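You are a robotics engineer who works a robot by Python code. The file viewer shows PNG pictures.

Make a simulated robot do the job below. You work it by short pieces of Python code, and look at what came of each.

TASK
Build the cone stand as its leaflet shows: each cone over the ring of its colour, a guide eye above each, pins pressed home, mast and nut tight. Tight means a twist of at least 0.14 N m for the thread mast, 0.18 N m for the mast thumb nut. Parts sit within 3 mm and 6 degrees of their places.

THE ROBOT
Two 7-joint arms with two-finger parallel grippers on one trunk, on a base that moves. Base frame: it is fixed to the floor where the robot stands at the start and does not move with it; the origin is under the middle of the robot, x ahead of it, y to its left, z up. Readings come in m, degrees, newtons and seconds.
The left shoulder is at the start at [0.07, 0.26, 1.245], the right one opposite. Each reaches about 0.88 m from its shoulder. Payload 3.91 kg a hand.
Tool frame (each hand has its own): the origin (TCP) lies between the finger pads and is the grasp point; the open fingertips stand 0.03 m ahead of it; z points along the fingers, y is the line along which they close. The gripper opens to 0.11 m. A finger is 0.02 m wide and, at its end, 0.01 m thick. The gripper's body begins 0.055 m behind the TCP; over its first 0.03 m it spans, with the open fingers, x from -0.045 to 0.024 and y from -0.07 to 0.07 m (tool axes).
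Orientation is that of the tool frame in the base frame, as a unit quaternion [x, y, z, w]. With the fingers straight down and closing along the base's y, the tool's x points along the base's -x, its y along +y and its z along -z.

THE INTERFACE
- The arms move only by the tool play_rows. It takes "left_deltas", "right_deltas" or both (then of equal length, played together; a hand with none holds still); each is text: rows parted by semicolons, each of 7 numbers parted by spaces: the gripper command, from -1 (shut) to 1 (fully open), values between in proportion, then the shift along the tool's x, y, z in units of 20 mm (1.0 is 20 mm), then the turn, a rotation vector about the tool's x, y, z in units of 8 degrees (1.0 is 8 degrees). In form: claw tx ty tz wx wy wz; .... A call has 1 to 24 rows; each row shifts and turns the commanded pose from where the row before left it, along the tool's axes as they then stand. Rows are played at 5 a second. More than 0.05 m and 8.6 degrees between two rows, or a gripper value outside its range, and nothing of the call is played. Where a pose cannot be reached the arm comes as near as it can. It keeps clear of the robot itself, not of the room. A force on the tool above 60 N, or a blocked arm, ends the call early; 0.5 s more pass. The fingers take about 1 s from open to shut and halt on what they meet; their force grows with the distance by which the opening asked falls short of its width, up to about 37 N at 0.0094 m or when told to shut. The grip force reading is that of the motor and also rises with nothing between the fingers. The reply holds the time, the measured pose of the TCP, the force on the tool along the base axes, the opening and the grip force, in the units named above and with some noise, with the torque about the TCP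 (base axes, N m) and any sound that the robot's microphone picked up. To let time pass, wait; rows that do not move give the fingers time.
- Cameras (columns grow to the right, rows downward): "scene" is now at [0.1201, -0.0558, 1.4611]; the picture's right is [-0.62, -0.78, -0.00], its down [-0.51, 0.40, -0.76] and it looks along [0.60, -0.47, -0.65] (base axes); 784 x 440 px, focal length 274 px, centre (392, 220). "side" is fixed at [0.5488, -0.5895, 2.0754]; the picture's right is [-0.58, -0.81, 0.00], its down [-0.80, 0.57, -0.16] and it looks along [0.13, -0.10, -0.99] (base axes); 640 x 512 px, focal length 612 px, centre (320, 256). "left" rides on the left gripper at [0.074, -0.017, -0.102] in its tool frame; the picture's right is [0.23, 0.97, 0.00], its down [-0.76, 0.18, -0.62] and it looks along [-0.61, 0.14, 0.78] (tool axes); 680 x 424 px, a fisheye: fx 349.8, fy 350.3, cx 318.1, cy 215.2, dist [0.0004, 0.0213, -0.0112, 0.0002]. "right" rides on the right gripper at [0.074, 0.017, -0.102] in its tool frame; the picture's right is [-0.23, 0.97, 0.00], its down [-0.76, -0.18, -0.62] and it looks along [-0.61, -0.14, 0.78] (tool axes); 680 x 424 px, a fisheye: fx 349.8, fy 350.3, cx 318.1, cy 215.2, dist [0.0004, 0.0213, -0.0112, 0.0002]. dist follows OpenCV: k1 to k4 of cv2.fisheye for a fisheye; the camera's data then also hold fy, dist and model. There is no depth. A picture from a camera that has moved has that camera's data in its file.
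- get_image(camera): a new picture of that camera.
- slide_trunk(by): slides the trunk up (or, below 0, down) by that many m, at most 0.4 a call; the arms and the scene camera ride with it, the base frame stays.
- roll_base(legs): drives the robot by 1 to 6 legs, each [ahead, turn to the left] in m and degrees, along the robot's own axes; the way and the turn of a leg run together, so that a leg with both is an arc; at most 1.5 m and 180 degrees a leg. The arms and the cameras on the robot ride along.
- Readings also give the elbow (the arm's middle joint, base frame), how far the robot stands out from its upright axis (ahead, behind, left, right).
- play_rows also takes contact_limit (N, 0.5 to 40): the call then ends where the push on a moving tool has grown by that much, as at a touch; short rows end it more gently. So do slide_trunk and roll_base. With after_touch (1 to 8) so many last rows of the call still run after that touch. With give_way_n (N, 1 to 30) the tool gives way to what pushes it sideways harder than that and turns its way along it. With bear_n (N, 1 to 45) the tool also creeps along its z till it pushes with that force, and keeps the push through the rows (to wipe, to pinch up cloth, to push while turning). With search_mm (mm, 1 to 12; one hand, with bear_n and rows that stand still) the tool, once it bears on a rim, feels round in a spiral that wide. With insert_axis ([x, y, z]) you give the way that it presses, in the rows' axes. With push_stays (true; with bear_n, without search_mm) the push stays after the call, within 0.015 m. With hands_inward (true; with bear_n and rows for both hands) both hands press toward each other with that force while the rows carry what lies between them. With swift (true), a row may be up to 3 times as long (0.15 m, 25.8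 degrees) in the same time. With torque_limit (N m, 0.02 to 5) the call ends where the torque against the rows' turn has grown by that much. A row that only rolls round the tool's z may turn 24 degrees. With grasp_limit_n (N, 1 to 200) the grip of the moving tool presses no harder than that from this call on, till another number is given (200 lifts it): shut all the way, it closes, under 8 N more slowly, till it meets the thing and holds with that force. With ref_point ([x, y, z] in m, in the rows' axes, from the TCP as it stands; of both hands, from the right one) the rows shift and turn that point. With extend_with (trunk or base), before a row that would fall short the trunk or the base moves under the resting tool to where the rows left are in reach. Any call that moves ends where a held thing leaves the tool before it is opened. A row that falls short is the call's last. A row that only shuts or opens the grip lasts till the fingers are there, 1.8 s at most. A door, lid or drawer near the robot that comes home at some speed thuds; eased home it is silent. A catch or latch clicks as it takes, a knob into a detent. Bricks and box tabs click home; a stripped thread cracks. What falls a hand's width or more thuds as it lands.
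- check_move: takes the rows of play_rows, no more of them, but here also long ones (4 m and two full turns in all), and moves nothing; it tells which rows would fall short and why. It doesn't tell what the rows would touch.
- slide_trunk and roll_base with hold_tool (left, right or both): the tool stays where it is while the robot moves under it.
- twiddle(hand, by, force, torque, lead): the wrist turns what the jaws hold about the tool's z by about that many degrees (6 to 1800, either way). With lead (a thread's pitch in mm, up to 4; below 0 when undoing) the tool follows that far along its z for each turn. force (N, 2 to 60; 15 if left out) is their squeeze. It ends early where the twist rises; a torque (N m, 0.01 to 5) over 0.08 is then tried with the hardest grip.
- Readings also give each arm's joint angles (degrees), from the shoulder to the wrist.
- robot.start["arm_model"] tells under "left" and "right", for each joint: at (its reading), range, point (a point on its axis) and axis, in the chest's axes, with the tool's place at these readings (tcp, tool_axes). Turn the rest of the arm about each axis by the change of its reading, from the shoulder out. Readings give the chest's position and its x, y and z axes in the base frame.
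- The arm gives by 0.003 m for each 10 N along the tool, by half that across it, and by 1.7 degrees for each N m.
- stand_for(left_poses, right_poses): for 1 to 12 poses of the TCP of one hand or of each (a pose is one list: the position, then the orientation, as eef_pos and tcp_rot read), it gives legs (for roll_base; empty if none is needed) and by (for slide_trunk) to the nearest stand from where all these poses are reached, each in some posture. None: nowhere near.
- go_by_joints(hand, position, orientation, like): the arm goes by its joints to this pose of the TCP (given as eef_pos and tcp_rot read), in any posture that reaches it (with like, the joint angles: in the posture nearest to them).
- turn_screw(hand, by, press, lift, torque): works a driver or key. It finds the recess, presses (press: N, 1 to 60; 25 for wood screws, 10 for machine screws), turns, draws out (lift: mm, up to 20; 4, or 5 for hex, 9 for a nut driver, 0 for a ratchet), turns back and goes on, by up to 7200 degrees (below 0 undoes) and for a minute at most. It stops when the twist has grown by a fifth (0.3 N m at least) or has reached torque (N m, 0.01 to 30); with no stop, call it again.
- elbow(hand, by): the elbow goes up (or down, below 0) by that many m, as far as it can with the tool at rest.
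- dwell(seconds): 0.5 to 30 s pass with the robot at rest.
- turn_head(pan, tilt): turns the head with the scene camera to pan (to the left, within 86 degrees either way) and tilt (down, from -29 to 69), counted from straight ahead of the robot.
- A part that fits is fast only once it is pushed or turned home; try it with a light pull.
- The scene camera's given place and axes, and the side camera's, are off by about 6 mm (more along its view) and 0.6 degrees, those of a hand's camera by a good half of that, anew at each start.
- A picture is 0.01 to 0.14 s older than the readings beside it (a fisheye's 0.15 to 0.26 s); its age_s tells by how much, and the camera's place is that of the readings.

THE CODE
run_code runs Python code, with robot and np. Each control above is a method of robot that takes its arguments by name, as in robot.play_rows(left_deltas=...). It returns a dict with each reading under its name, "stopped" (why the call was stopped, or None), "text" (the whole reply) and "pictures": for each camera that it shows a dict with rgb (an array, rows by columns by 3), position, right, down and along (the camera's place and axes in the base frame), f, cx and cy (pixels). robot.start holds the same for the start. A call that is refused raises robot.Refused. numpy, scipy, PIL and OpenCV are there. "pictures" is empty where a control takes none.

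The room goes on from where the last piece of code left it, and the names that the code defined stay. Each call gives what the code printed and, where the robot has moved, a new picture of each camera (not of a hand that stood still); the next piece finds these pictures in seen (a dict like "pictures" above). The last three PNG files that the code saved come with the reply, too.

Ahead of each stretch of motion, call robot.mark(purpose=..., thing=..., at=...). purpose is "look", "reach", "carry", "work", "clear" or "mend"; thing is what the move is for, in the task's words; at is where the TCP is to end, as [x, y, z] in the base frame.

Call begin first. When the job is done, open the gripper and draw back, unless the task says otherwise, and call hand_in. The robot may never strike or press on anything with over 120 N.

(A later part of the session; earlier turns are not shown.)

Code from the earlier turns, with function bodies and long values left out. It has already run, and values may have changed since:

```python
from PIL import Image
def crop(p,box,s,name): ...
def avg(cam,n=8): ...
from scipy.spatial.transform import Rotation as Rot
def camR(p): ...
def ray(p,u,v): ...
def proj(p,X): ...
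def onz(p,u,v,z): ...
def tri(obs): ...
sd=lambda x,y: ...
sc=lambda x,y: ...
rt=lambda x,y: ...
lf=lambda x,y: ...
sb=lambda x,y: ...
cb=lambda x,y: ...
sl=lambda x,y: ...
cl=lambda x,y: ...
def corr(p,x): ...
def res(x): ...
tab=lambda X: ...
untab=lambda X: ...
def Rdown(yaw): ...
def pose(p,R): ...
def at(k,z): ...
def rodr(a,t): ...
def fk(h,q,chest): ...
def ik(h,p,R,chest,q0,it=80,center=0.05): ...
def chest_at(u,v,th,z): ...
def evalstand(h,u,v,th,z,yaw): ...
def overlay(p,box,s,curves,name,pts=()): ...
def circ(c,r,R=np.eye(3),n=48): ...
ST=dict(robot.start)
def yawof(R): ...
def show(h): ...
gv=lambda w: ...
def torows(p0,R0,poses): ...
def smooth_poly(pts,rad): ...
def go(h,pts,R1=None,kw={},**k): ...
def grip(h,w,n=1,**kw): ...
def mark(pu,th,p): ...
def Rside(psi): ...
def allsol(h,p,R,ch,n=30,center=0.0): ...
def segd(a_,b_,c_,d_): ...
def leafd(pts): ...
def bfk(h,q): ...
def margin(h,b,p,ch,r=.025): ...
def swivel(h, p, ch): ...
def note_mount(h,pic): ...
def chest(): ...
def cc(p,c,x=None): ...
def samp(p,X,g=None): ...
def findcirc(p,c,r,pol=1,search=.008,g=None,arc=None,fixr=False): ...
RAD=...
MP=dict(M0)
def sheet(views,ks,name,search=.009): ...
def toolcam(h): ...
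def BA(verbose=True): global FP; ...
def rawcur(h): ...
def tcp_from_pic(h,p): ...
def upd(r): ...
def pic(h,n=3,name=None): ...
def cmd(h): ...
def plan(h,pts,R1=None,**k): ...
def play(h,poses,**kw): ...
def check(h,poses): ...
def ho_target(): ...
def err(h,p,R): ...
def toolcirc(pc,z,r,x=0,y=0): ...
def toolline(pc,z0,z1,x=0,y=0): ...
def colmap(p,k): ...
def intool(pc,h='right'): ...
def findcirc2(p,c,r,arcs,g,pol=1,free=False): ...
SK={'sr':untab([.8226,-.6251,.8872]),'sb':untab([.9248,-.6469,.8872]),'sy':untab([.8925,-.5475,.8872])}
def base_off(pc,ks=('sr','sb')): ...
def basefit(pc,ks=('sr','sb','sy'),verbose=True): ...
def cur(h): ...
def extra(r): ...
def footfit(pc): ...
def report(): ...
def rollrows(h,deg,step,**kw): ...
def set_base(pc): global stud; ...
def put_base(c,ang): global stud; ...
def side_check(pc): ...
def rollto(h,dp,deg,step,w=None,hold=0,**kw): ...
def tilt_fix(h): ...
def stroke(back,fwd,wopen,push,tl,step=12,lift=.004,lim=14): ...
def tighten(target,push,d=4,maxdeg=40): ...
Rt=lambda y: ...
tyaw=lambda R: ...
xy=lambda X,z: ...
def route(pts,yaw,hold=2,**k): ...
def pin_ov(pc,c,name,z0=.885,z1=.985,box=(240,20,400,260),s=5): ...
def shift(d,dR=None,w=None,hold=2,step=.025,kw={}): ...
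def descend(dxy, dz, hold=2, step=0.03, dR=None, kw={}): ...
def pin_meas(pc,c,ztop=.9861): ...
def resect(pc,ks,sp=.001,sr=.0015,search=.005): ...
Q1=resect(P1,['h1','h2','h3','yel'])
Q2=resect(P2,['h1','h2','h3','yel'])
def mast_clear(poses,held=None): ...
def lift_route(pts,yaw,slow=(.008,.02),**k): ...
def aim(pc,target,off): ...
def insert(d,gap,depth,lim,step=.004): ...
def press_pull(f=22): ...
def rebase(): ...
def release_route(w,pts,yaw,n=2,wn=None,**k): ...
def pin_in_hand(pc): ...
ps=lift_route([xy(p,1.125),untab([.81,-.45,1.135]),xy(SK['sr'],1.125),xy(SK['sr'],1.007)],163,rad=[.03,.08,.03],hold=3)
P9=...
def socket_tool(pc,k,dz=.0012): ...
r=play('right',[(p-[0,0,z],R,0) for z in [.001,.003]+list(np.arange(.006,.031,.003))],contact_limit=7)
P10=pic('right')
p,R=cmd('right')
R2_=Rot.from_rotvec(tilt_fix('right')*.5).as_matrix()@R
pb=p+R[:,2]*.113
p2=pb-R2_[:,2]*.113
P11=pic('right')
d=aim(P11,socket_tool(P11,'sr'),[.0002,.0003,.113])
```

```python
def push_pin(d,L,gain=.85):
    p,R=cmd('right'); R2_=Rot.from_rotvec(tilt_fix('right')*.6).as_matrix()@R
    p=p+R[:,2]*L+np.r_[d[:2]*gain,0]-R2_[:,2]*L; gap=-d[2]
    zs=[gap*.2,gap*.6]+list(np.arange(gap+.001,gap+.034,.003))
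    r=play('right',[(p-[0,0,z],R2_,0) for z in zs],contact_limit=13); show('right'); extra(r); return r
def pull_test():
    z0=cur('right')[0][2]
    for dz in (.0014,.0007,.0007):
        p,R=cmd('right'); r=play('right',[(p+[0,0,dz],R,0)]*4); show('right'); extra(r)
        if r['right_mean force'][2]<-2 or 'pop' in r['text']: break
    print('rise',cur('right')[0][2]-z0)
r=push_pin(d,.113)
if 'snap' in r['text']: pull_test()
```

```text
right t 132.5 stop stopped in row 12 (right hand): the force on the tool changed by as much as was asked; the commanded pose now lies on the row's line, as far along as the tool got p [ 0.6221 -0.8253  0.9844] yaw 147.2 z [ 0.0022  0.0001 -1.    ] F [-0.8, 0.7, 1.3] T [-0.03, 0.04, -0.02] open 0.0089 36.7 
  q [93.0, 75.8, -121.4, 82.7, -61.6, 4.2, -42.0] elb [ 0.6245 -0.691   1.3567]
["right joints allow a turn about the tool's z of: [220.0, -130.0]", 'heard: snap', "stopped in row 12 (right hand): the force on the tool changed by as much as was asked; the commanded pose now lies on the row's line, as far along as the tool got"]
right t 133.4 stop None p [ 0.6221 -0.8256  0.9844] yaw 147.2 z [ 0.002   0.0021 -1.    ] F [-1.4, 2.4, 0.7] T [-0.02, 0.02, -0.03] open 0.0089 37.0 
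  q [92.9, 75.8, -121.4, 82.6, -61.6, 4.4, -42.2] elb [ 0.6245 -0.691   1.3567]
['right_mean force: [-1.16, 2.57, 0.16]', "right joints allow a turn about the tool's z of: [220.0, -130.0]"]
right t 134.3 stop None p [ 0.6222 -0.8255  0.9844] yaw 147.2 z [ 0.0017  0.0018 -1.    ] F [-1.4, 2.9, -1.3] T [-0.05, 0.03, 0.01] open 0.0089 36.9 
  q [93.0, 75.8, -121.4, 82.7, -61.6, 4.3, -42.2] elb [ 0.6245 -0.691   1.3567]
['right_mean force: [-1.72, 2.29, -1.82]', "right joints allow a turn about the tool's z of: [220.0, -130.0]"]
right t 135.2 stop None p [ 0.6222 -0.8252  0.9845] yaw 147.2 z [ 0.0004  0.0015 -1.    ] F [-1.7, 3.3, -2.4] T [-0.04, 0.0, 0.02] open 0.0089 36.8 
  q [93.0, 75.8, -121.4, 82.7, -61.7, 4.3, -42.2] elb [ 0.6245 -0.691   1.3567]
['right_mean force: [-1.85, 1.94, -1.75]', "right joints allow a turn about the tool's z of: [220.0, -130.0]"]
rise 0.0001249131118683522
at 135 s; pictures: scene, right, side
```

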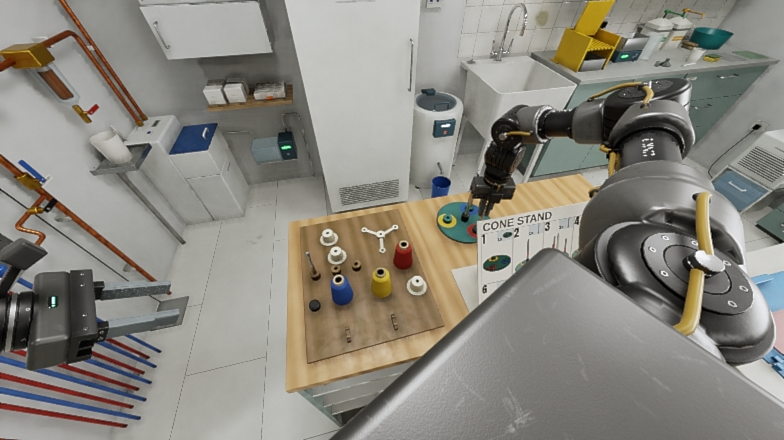

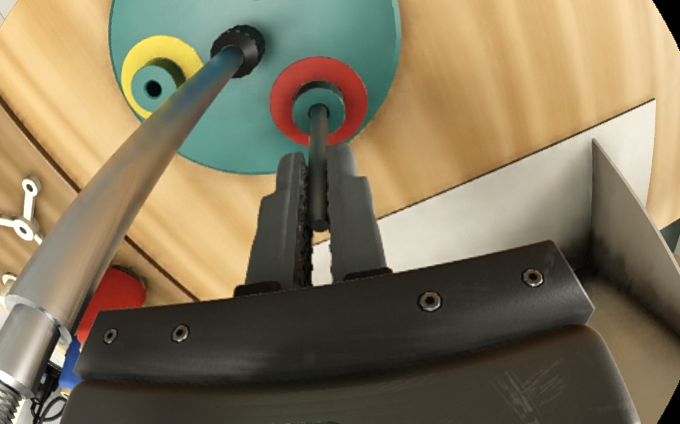

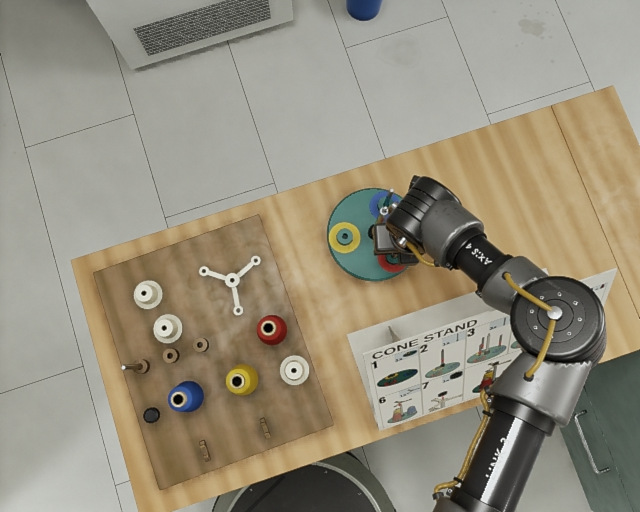

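```python
rebase(); p,R=cmd('right')
ps=release_route(.028,[xy(p,1.14),untab([.81,-.45,1.145]),xy(MP['p1'],1.10),xy(MP['p1'],1.028)],190,rad=[.025,.08,.06],rot=(.3,.88))
print(mast_clear(ps))
if check('right',ps) and mast_clear(ps)[0]>.005:
    mark('reach','pin',xy(MP['p1'],.977)); r=play('right',ps); show('right'); extra(r); print(err('right',*cmd('right')))
    P12=pic('right'); Q=resect(P12,['h1','h2','h3','yel','blu','red'])
    X,r_,s_=findcirc(Q,MP['p1'],.003,pol=-1,search=.003,g=Q['rgb'][...,2].astype(float),fixr=True); print(tab(X),s_); d=aim(Q,X,[0,0,.04])
    pin_ov(Q,X,'a.png',.889,.9872)
```

```text
(np.float64(0.0152), 1)
23 every row is in reach
right t 140.7 stop None p [ 0.7356 -0.3038  1.0264] yaw 174.4 z [-0.0042 -0.0024 -1.    ] F [-0.1, -0.3, 0.1] T [-0.02, -0.01, 0.01] open 0.0281 0.1 
  q [96.4, 10.6, -121.1, 80.0, -61.5, 11.4, -6.6] elb [ 0.7353 -0.3018  1.3952]
['right_mean force: [0.21, 0.25, -0.01]', "right joints allow a turn about the tool's z of: [190.0, -180.0]"]
(array([ 1.11, -0.6 ,  1.62]), array([-0.16, -0.23, -0.12]))
resect ['h2', 'h3', 'red'] [-0.4  0.2 -1.1  0.6 -0.2 -0.5] 0.19
[ 0.7884 -0.0938  0.9872] 3.0653104953229673
aim [-1.5 -0.7  1.9]
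at 141 s; pictures: scene, right, side, a.png
```

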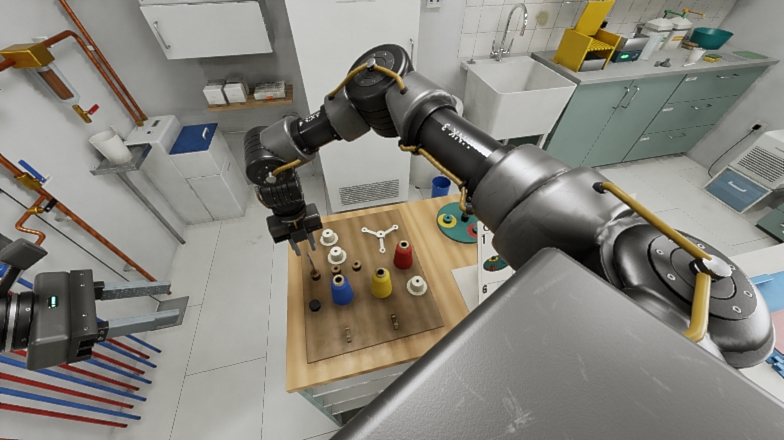

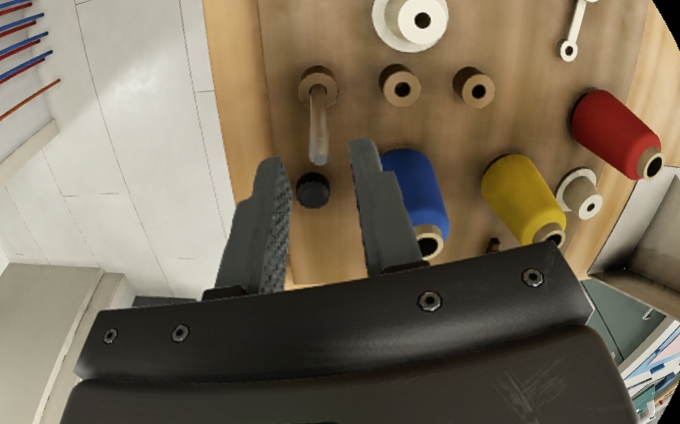

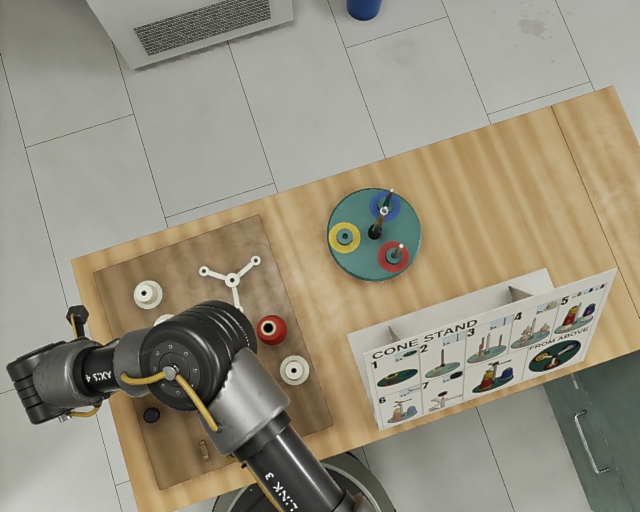

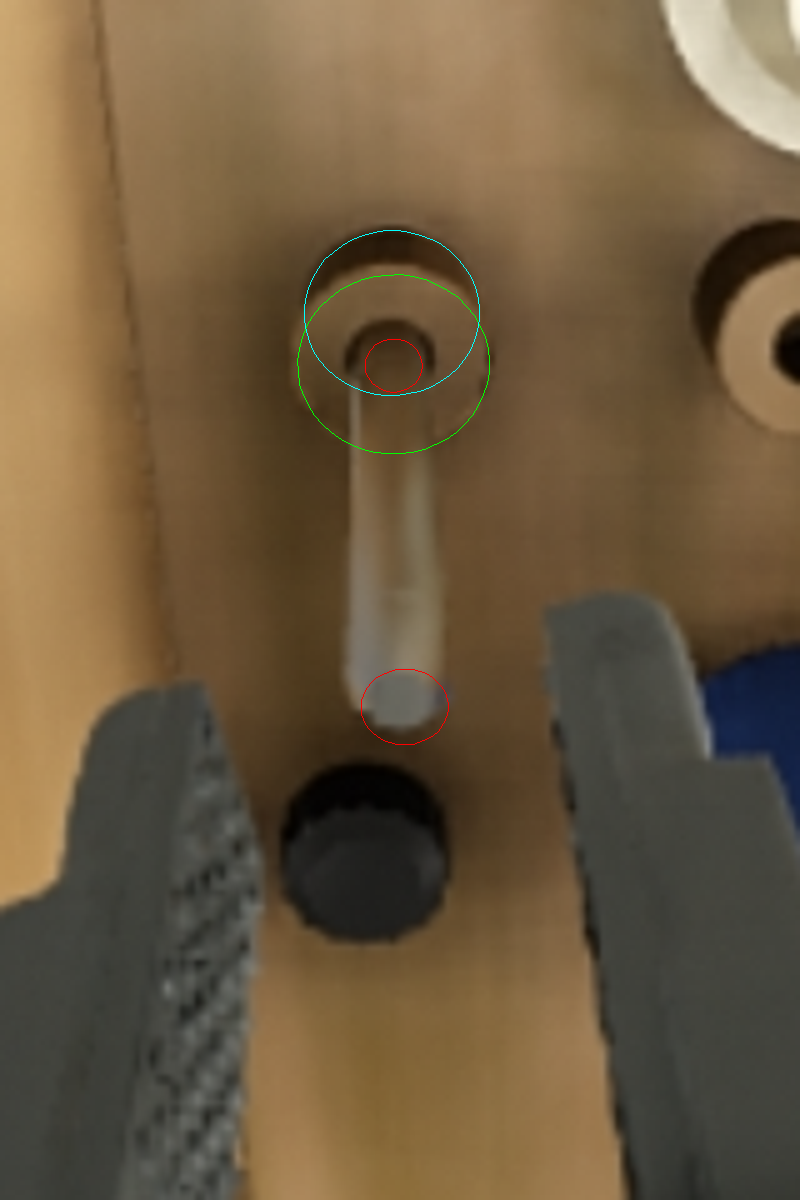

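```python
d=aim(Q,onz(Q,240+398/5,20+700/5,.9872),[0,0,.04])
descend(d*.7,cmd('right')[0][2]-.977,hold=1)
grip('right',0.0); show('right'); p,R=cmd('right'); Lp=cur('right')[0][2]-.8655
ps=lift_route([xy(p,1.11),untab([.87,-.35,1.115]),xy(SK['sy'],1.09),xy(SK['sy'],1.007)],218,rad=[.03,.08,.045],hold=3,rot=(.15,.75))
print(mast_clear(ps,(.005,.112)))
if .007<ST['right_opening']<.011 and check('right',ps) and min(mast_clear(ps,(.005,.112)))>.006:
    mark('carry','pin',xy(SK['sy'],1.0)); r=play('right',ps); show('right'); extra(r)
    P13=pic('right'); d=aim(P13,socket_tool(P13,'sy'),[.0002,.0003,Lp])
    overlay(P13,(250,30,390,260),6,[(toolcirc(P13,z,r_),'red') for z,r_ in [(Lp-.1226,.003),(Lp,.003),(Lp-.003,.0048)]],'a.png')
```

```text
aim [-0.7 -0.1  1.9]
right t 142.3 stop None p [ 0.7326 -0.3042  0.9766] yaw 174.4 z [-0.0049 -0.0039 -1.    ] F [0.3, -0.3, 0.0] T [-0.02, 0.0, 0.0] open 0.0087 36.6 
  q [91.1, 9.1, -123.7, 76.1, -57.6, 8.9, -8.0] elb [ 0.7355 -0.2898  1.3654]
(np.float64(0.0135), np.float64(0.048))
22 every row is in reach
right t 146.7 stop None p [ 0.7093 -0.7681  1.0083] yaw -157.9 z [ 0.0021  0.     -1.    ] F [0.1, 0.8, -0.6] T [0.01, -0.01, 0.01] open 0.0087 37.0 
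  q [95.7, 61.2, -123.5, 73.5, -63.0, 10.4, -90.8] elb [ 0.6855 -0.6199  1.3724]
['right_mean force: [0.28, 0.03, -0.63]', "right joints allow a turn about the tool's z of: [270.0, -90.0]"]
sy 56 [ 0.8914 -0.5482  0.8732] 0.0315 0.12
aim [ 0.3 -0.9 -8.8]
at 147 s; pictures: scene, right, side, a.png
```

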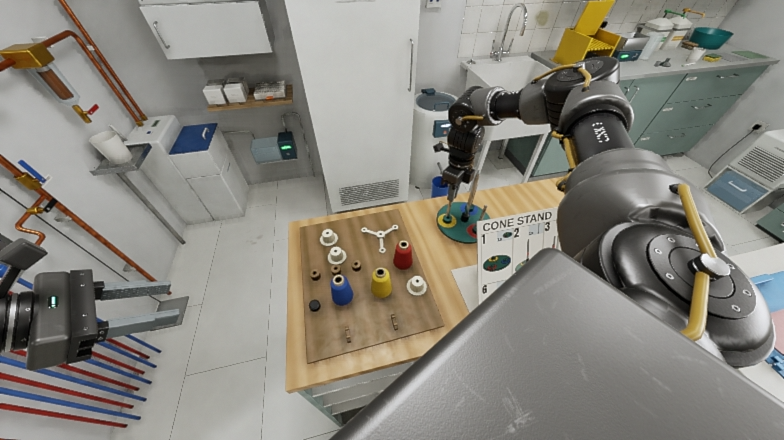

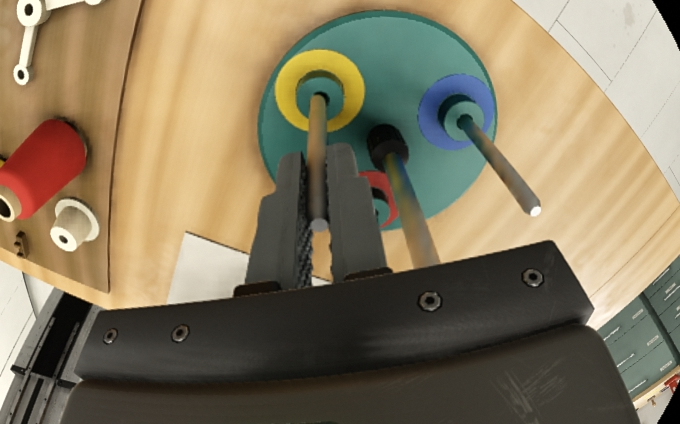

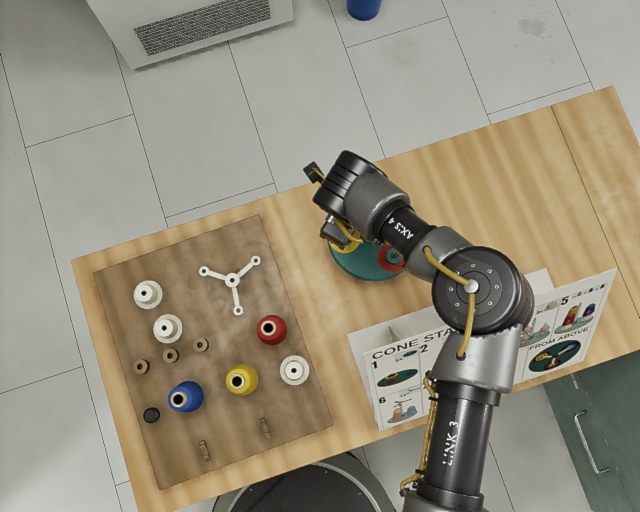

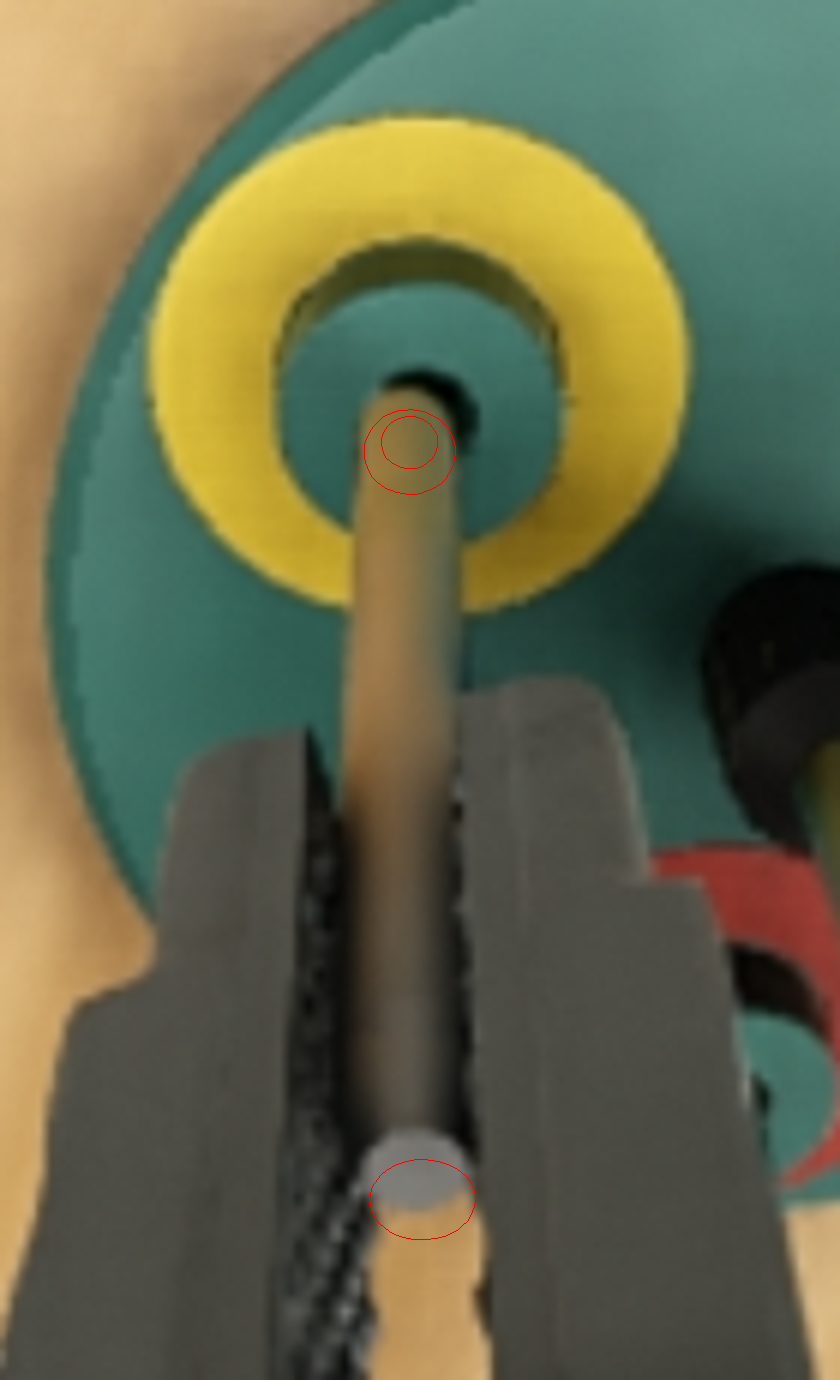

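```python
d=aim(P13,socket_tool(P13,'sy'),[.0025,.0003,Lp])
mark('work','pin',xy(SK['sy'],.983))
r=push_pin(d,Lp)
def pull_test():
    z0=cur('right')[0][2]
    for dz in (.0026,.001):
        p,R=cmd('right'); r=play('right',[(p+[0,0,dz],R,0)]*4); show('right'); extra(r)
        if r['right_mean force'][2]<-1.3 or 'pop' in r['text']: break
    print('rise',cur('right')[0][2]-z0)
if 'snap' in r['text']: pull_test()
```

```text
sy 56 [ 0.8914 -0.5482  0.8732] 0.0315 0.12
aim [-1.6 -2.3 -8.8]
right t 149.5 stop stopped in row 11 (right hand): the force on the tool changed by as much as was asked; the commanded pose now lies on the row's line, as far along as the tool got p [ 0.7087 -0.7689  0.9827] yaw -157.9 z [-0.0003  0.0007 -1.    ] F [1.2, 0.8, 1.1] T [0.01, 0.15, -0.03] open 0.0087 37.1 
  q [91.6, 60.3, -123.3, 71.1, -59.8, 10.7, -91.4] elb [ 0.6915 -0.6143  1.3575]
["right joints allow a turn about the tool's z of: [280.0, -90.0]", 'heard: snap', "stopped in row 11 (right hand): the force on the tool changed by as much as was asked; the commanded pose now lies on the row's line, as far along as the tool got"]
right t 150.3 stop None p [ 0.7086 -0.77    0.9827] yaw -157.9 z [-0.0035 -0.0001 -1.    ] F [-1.2, 2.7, -1.7] T [0.03, 0.12, 0.03] open 0.0087 36.8 
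  q [91.7, 60.2, -123.3, 71.1, -60.0, 10.7, -91.3] elb [ 0.6902 -0.6131  1.3615]
['right_mean force: [-1.56, 2.42, -1.52]', "right joints allow a turn about the tool's z of: [280.0, -90.0]"]
rise -1.2652765857268378e-06
at 150 s; pictures: scene, right, side
```

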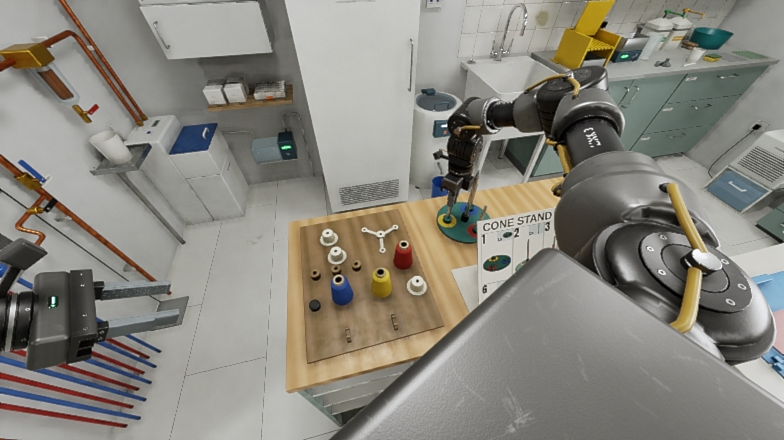

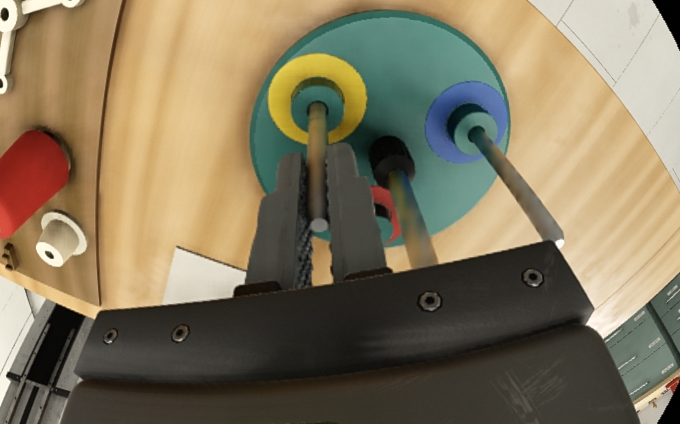

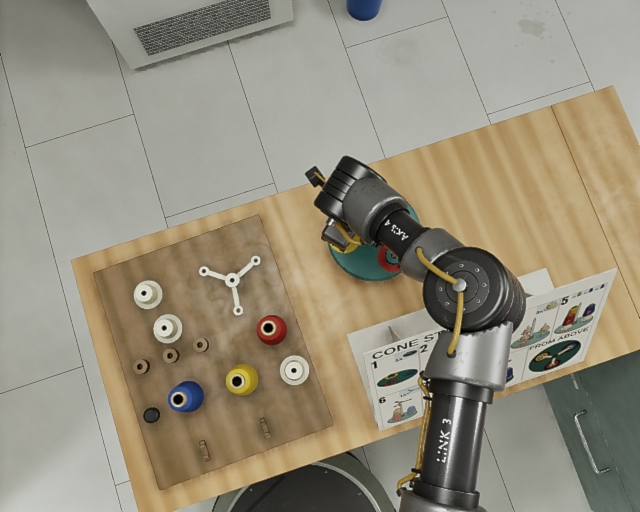

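```python
for Q_ in (Q1,Q2):
    g=Q_['rgb'][...,2].astype(float)
    print(findcirc(Q_,MP['h2'],.017,pol=-1,search=.002,g=g),findcirc(Q_,MP['h2'],.005,search=.002))
overlay(Q2,(160,80,260,190),10,[(circ(xy(MP['h2'],z),r_),c) for z,r_,c in [(.9013,.0165,'red'),(.87,.0205,'red'),(.87,.029,'lime'),(.8655,.029,'cyan')]],'a.png')
def follow(poses,j5=-60,verbose=False):
    q=np.array(ST['right_joint angles']); m=1
    for p,R,w in poses:
        q,e,pts=ik('right',p,R,chest(),q,it=12); m=min(m,leafd(pts))
        if verbose: print(tab(p),np.round(q),round(e,3),round(leafd(pts),3),tab(pts[4]))
    return m
LT=[untab([.672,-.483,1.127]),untab([.660,-.906,1.127])]
rebase(); p,R=cmd('right')
ps=release_route(.028,[xy(p,1.06),untab([.85,-.44,1.08]),xy(MP['h3'],1.06),xy(MP['h3'],.955)],205,wn=.052,rad=[.02,.06,.05],rot=(.3,.88))
print(mast_clear(ps)); follow(ps[8:]+[(xy(MP['h3'],.919),Rt(205),0)],verbose=True); check('right',ps+[(xy(MP['h3'],.919),Rt(205),0)])
```

```text
(array([ 0.766 , -0.3842,  0.9013]), np.float64(0.01610273615466357), np.float64(8.674833173308892)) (array([ 0.7659, -0.3842,  0.9013]), np.float64(0.005270514839997319), np.float64(12.727326896786726))
(array([ 0.766 , -0.3843,  0.9013]), np.float64(0.016095887008119616), np.float64(8.706592567319174)) (array([ 0.766 , -0.3843,  0.9013]), np.float64(0.005260949873926204), np.float64(12.202600046762504))
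(np.float64(0.0132), 1)
[ 0.7814 -0.4103  1.0718] [ 101.   61. -113.  112.  -75.    0.  -49.] 0.0 0.188 [ 0.782  -0.4102  1.3394]
[ 0.7454 -0.3946  1.0676] [ 101.   60. -114.  121.  -75.   -3.  -38.] 0.0 0.174 [ 0.7493 -0.3951  1.335 ]
[ 0.7098 -0.3792  1.0609] [ 100.   58. -115.  128.  -74.   -6.  -27.] 0.0 0.166 [ 0.7179 -0.379   1.328 ]
[ 0.6853 -0.3686  1.0336] [  94.   56. -115.  131.  -72.  -12.  -21.] 0.0 0.15 [ 0.7009 -0.3671  1.2996]
[ 0.682  -0.3671  0.9945] [  87.   55. -113.  127.  -70.  -17.  -22.] 0.0 0.13 [ 0.7045 -0.3661  1.2587]
[ 0.682  -0.3671  0.9668] [  81.   55. -111.  124.  -69.  -20.  -26.] 0.0 0.12 [ 0.7085 -0.3675  1.2297]
[ 0.682  -0.3671  0.955 ] [  78.   55. -109.  122.  -68.  -21.  -27.] 0.0 0.118 [ 0.71   -0.3683  1.2173]
[ 0.682  -0.3671  0.955 ] [  77.   55. -108.  122.  -69.  -21.  -27.] 0.0 0.118 [ 0.7101 -0.3683  1.2173]
[ 0.682  -0.3671  0.955 ] [  77.   55. -108.  122.  -69.  -21.  -27.] 0.0 0.118 [ 0.7101 -0.3683  1.2173]
[ 0.682  -0.3671  0.919 ] [  70.   54. -106.  117.  -66.  -24.  -32.] 0.0 0.102 [ 0.7137 -0.3713  1.1797]
18 every row is in reach
at 150 s; pictures: scene, side, a.png
```

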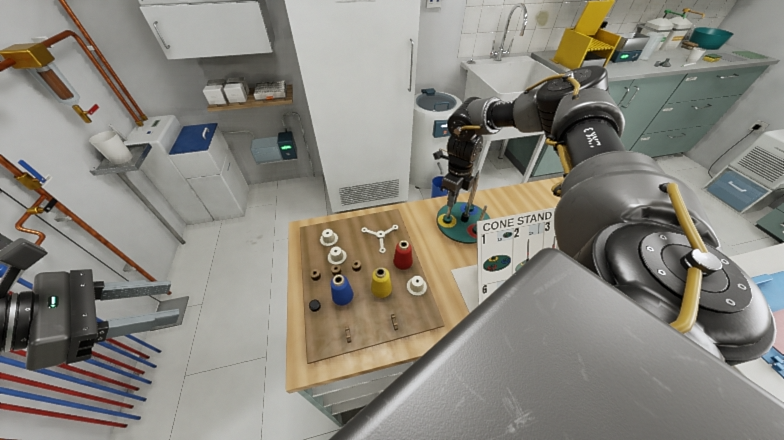

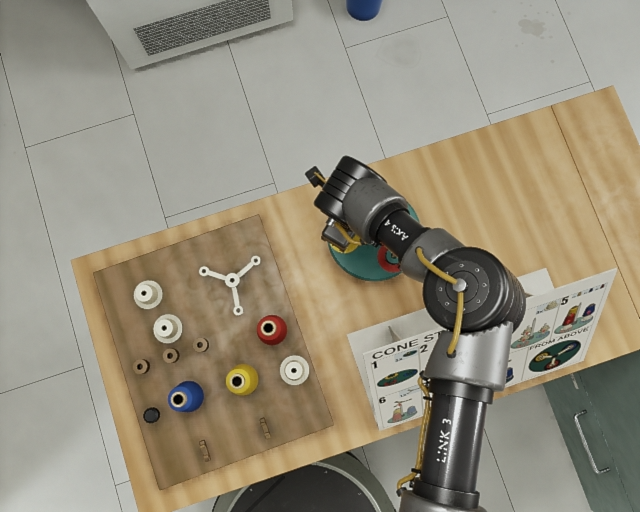

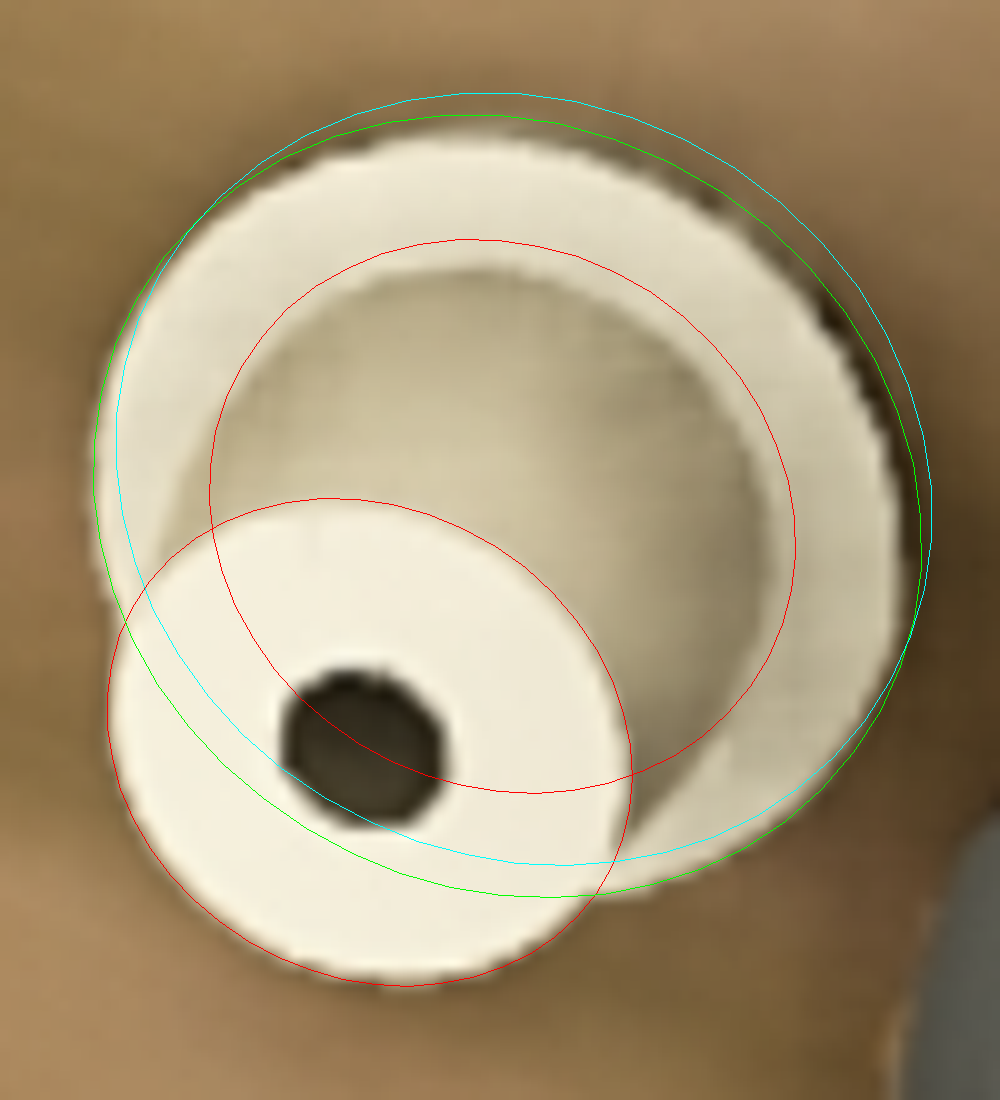

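```python
RAD.update(h1=.0053,h2=.0053,h3=.0053)
mark('reach','cone holder',xy(MP['h3'],.919)); r=play('right',ps); show('right'); extra(r); print(err('right',*cmd('right')))
print(leafd(fk('right',ST['right_joint angles'],chest())[2]))
def holder_top(pc,z):
    # the holder's top in the tool's axes, its distance from its known size
    q=intool(pc); g=q['rgb'][...,2].astype(float)
    X,r_,s_=findcirc(q,[0,0,z],.0053,search=.007,g=g,fixr=True); X,r_,e=findcirc2(q,X,.0053,[(0,180),(180,360)],g,free=True)
    X2,r2,s2=findcirc(q,X,.0161,pol=-1,search=.001,g=g); print('hole',X,round(r_,4),round(s_,1),'rim',X2,round(r2,5),round(s2,1)); return X
H1=pic('right'); Q=resect(H1,['h3','yel','blu','red']); o=holder_top(H1,Q['tcp'][0][2]-.9013)
```

```text
right t 154.3 stop None p [ 0.5568 -0.5389  0.9574] yaw -170.3 z [ 0.0047 -0.0051 -1.    ] F [-0.9, -0.3, 0.0] T [0.0, -0.01, -0.02] open 0.0521 0.0 
  q [83.8, 53.4, -117.8, 123.2, -63.7, -20.8, -26.4] elb [ 0.7089 -0.5785  1.3285]
['right_mean force: [0.59, -0.01, -0.21]', "right joints allow a turn about the tool's z of: [200.0, -140.0]"]
(array([-0.19,  0.68, -2.41]), array([-0.33,  0.22, -0.44]))
0.11697098686846512
resect ['yel'] [-0.  -0.9 -0.8 -0.1  0.1 -0.1] 0.06
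hole [-0.0022 -0.0017  0.0553] 0.0054 1.7 rim [-0.0016 -0.0026  0.0553] 0.01599 0.6
at 155 s; pictures: scene, right, side
```

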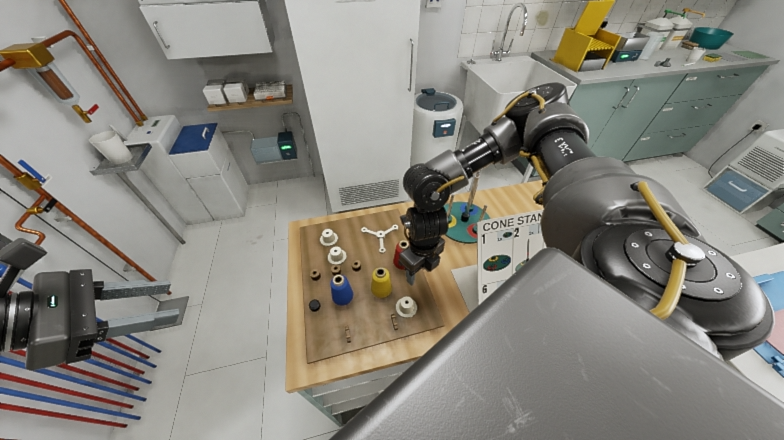

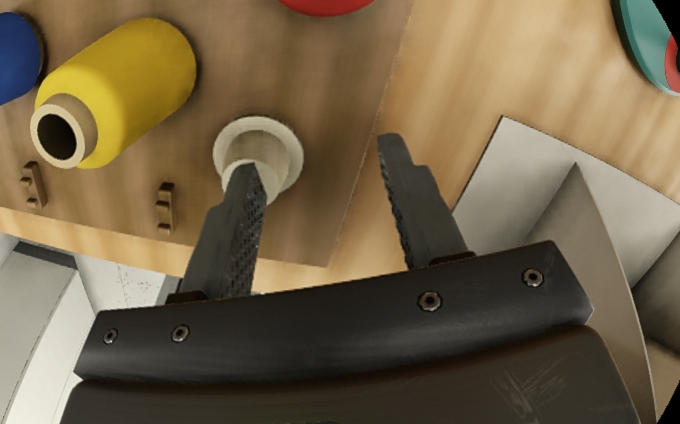

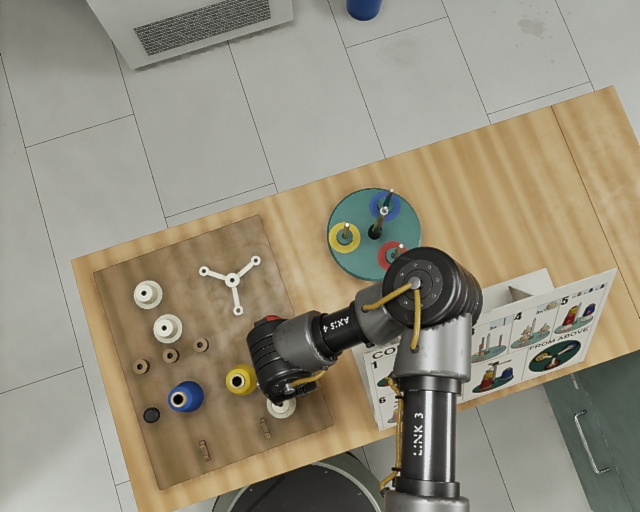

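```python
H1=pic('right'); sdq2=pic('side'); scq=pic('scene'); lq=pic('left')
X=onz(scq,406,303,.9013); print(tab(X)); X,r_,s_=findcirc(scq,X,.0053,fixr=True); print('scene',tab(X),s_)
Xf,r_,s_=findcirc(H1,xy(X,.872),.028,pol=-1,search=.008,g=H1['rgb'][...,2].astype(float)); print('hand flange',tab(Xf),r_,s_)
Xs,r_,s_=findcirc(sdq2,xy(X,.872),.028,pol=-1,search=.008,g=sdq2['rgb'][...,2].astype(float)); print('side flange',tab(Xs),r_,s_)
for k in ['h1','h2','yel','blu','g0']:
    Y,r_,s_=findcirc(scq,MP[k],RAD[k],fixr=True); print(k,np.round(tab(Y-MP[k])*1000,1),round(s_,1))
Image.fromarray(lq['rgb']).crop((150,0,520,200)).resize((1480,800),Image.BICUBIC).save('a.png'); crop(scq,(290,190,510,370),6,'b.png'); Image.fromarray(H1['rgb']).save('c.png')
```

```text
[ 0.6279 -0.3174  0.9013]
scene [ 0.6294 -0.3199  0.9013] 11.519211733429472
hand flange [ 0.6336 -0.327   0.872 ] 0.027861058586504277 1.1440614076105124
side flange [ 0.6309 -0.3223  0.872 ] 0.028505909213410813 5.011919635289256
h1 [-0.7  0.7  0. ] 10.9
h2 [-0.6  0.2  0. ] 11.1
yel [-0.1  0.5  0. ] 9.7
blu [-0.7  0.5  0. ] 11.0
g0 [-1.3 -0.1  0. ] 10.2
at 155 s; pictures: a.png, b.png, c.png
```

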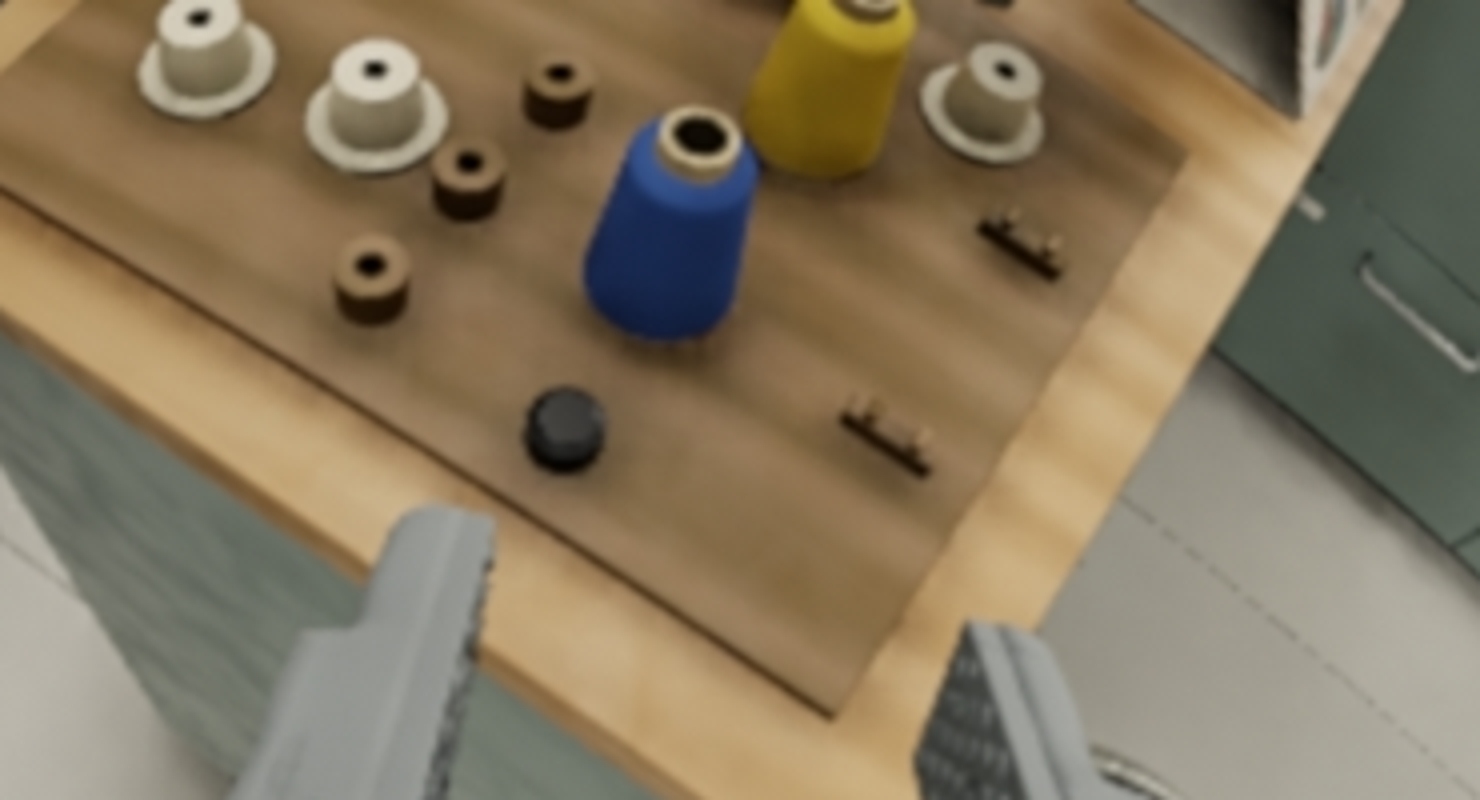

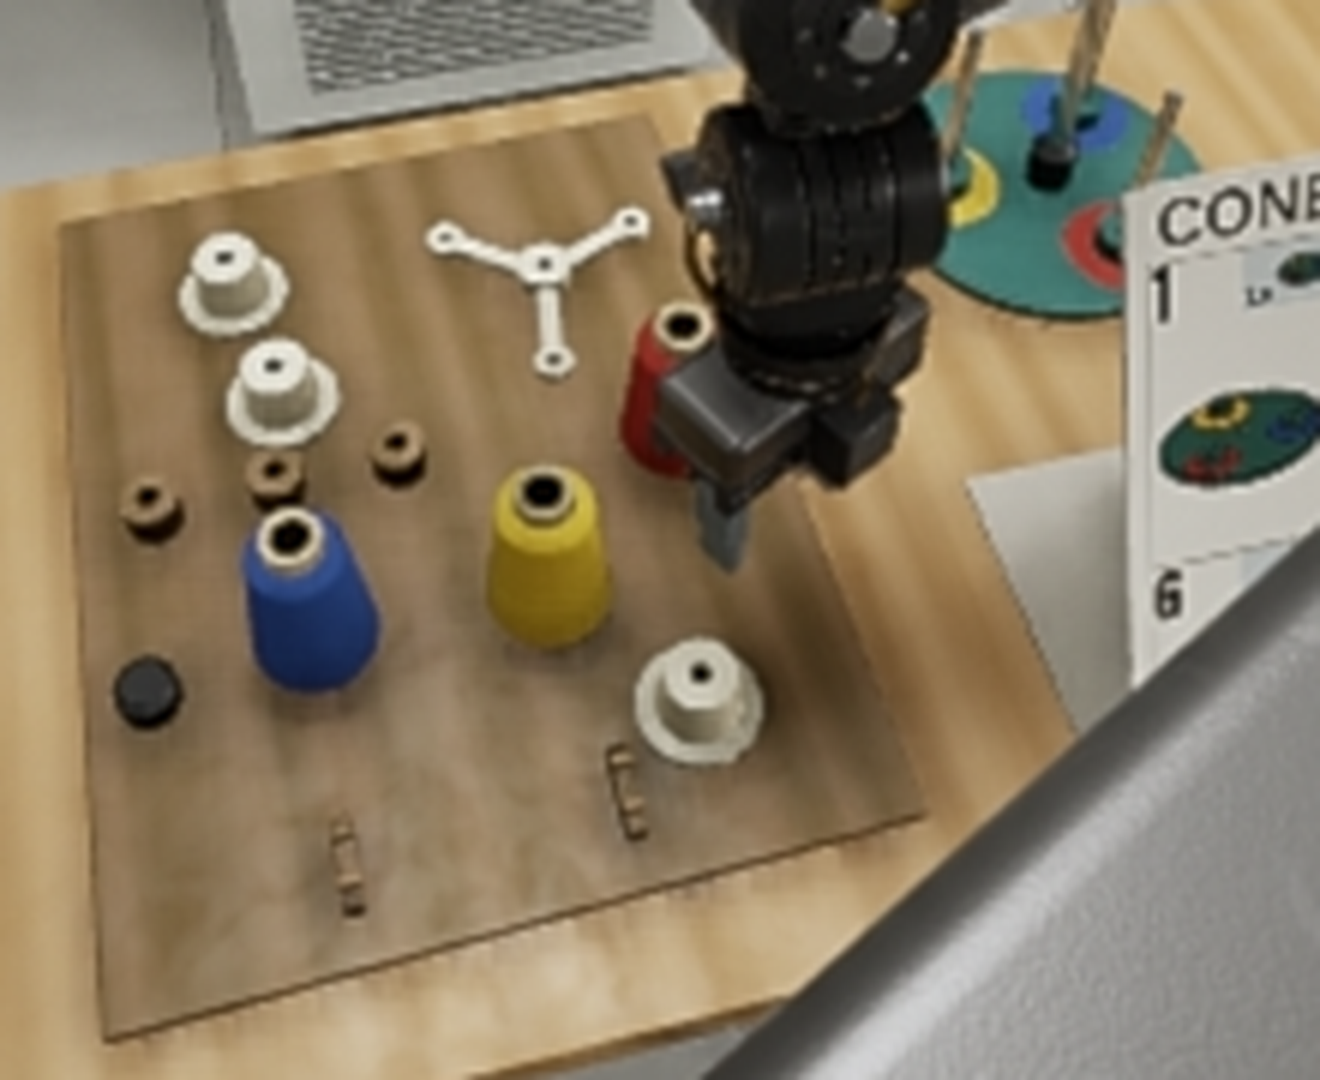

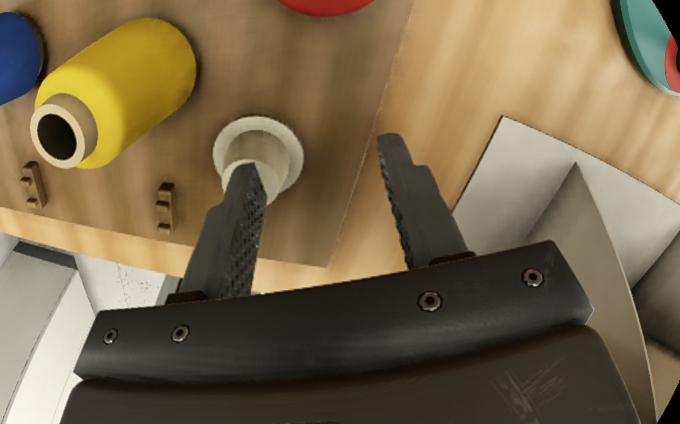

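```python
r=upd(robot.dwell(seconds=.5)); extra(r)
H1=pic('right'); scq=pic('scene'); Q=resect(H1,['yel'])
X,r_,s_=findcirc(scq,X,.0053,search=.015,fixr=True); print('scene',tab(X),s_)
Xf,r_,s_=findcirc(pic('side'),xy(X,.872),.028,pol=-1,search=.008); print('side flange',tab(Xf),r_,s_)
overlay(Q,(150,80,350,280),5,[(circ(xy(X,z),r_),c) for z,r_,c in [(.9013,.0161,'red'),(.872,.028,'lime')]],'a.png')
```

```text
['right_mean force: [-0.02, -0.05, -0.1]']
resect ['yel'] [-0.1 -0.8 -0.8 -0.1  0.1 -0.1] 0.06
scene [ 0.627  -0.3182  0.9013] 11.461185379096827
side flange [ 0.6251 -0.3178  0.872 ] 0.027839387671919586 5.754602586948859
at 155 s; pictures: scene, side, a.png
```

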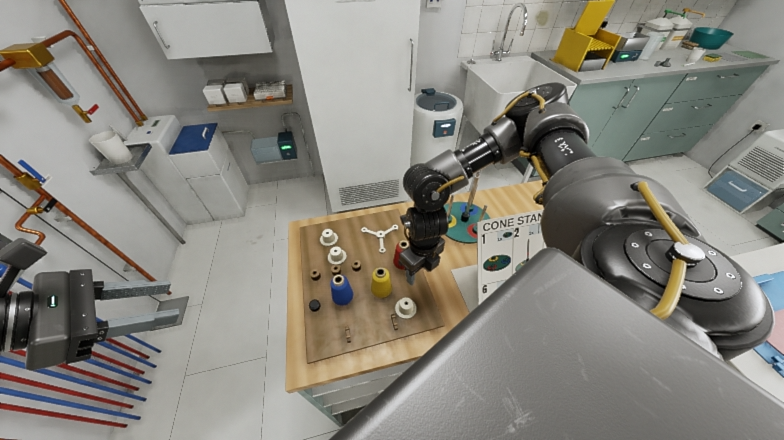

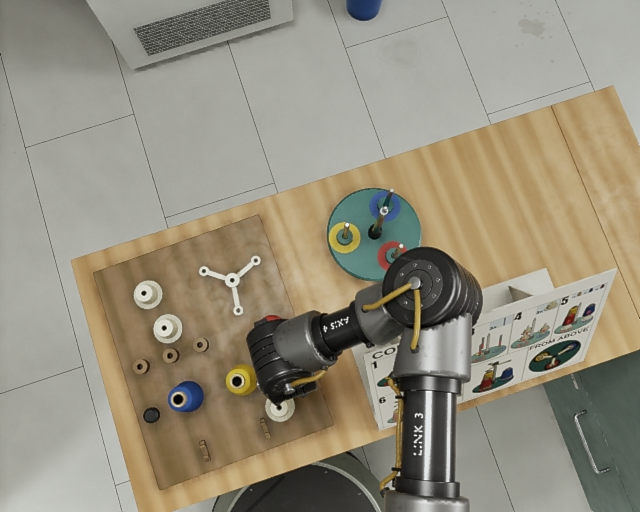

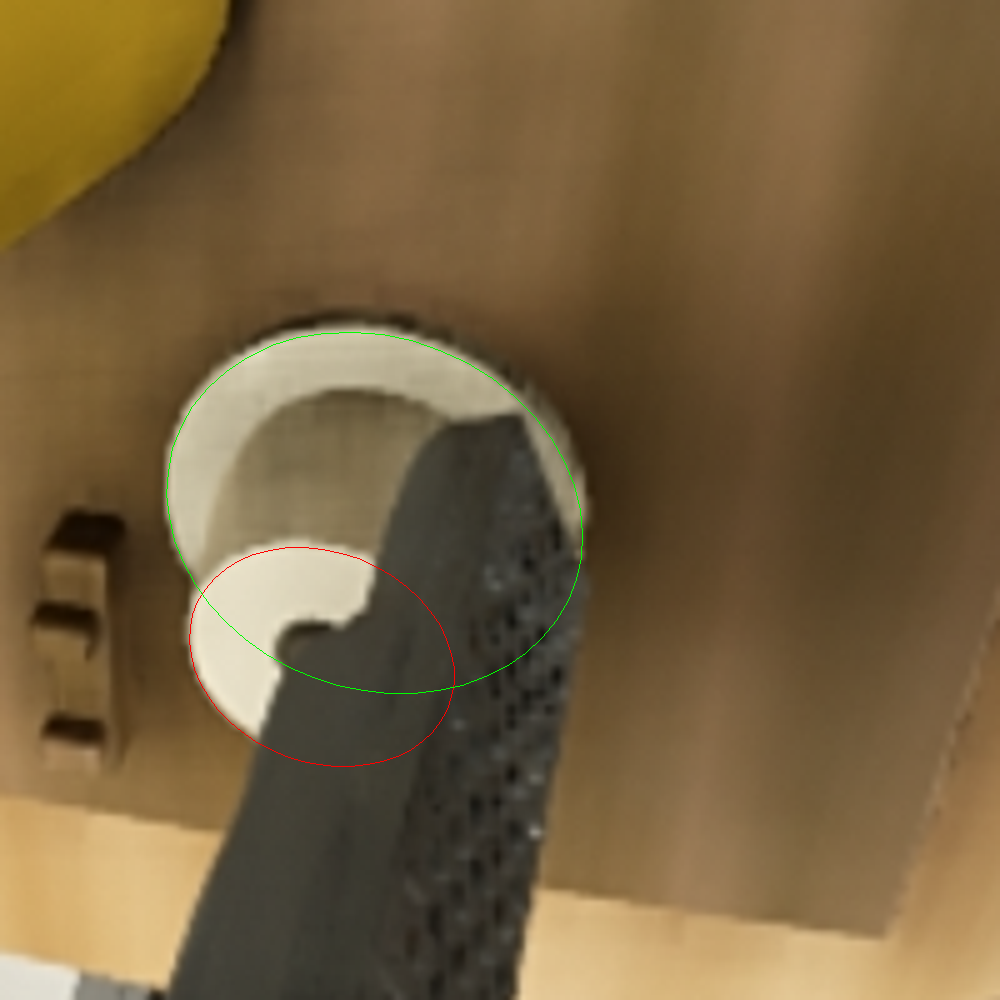

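```python
MP['h3']=untab([.6277,-.3185,.9013])
ps=route([xy(MP['h3'],.955),xy(MP['h3'],.943)],205,rad=.01,step=.03)
if check('right',ps+[(xy(MP['h3'],.917),Rt(205),0)]):
    mark('mend','cone holder',xy(MP['h3'],.919)); r=play('right',ps); show('right'); extra(r); print(err('right',*cmd('right')))
    H1=pic('right'); Q=resect(H1,['h3','yel','blu']); o=holder_top(H1,Q['tcp'][0][2]-.9013)
```

```text
8 every row is in reach
right t 156.8 stop None p [ 0.516  -0.4786  0.9436] yaw -170.3 z [ 0.0043 -0.0048 -1.    ] F [-0.5, 0.6, 0.5] T [-0.05, -0.02, 0.0] open 0.0521 0.0 
  q [80.2, 42.3, -119.2, 128.9, -65.3, -27.9, -9.9] elb [ 0.7339 -0.5082  1.3013]
['right_mean force: [0.43, 0.48, -0.31]', "right joints allow a turn about the tool's z of: [180.0, -160.0]"]
(array([-2.18,  1.5 , -0.64]), array([-0.31,  0.2 , -0.39]))
resect ['h3'] [-0.1 -2.4 -0.  -0.1  0.  -0. ] 0.11
hole [ 0.0025 -0.0041  0.0423] 0.0054 9.3 rim [ 0.0025 -0.0041  0.0423] 0.0161 6.6
at 157 s; pictures: scene, right, side
```

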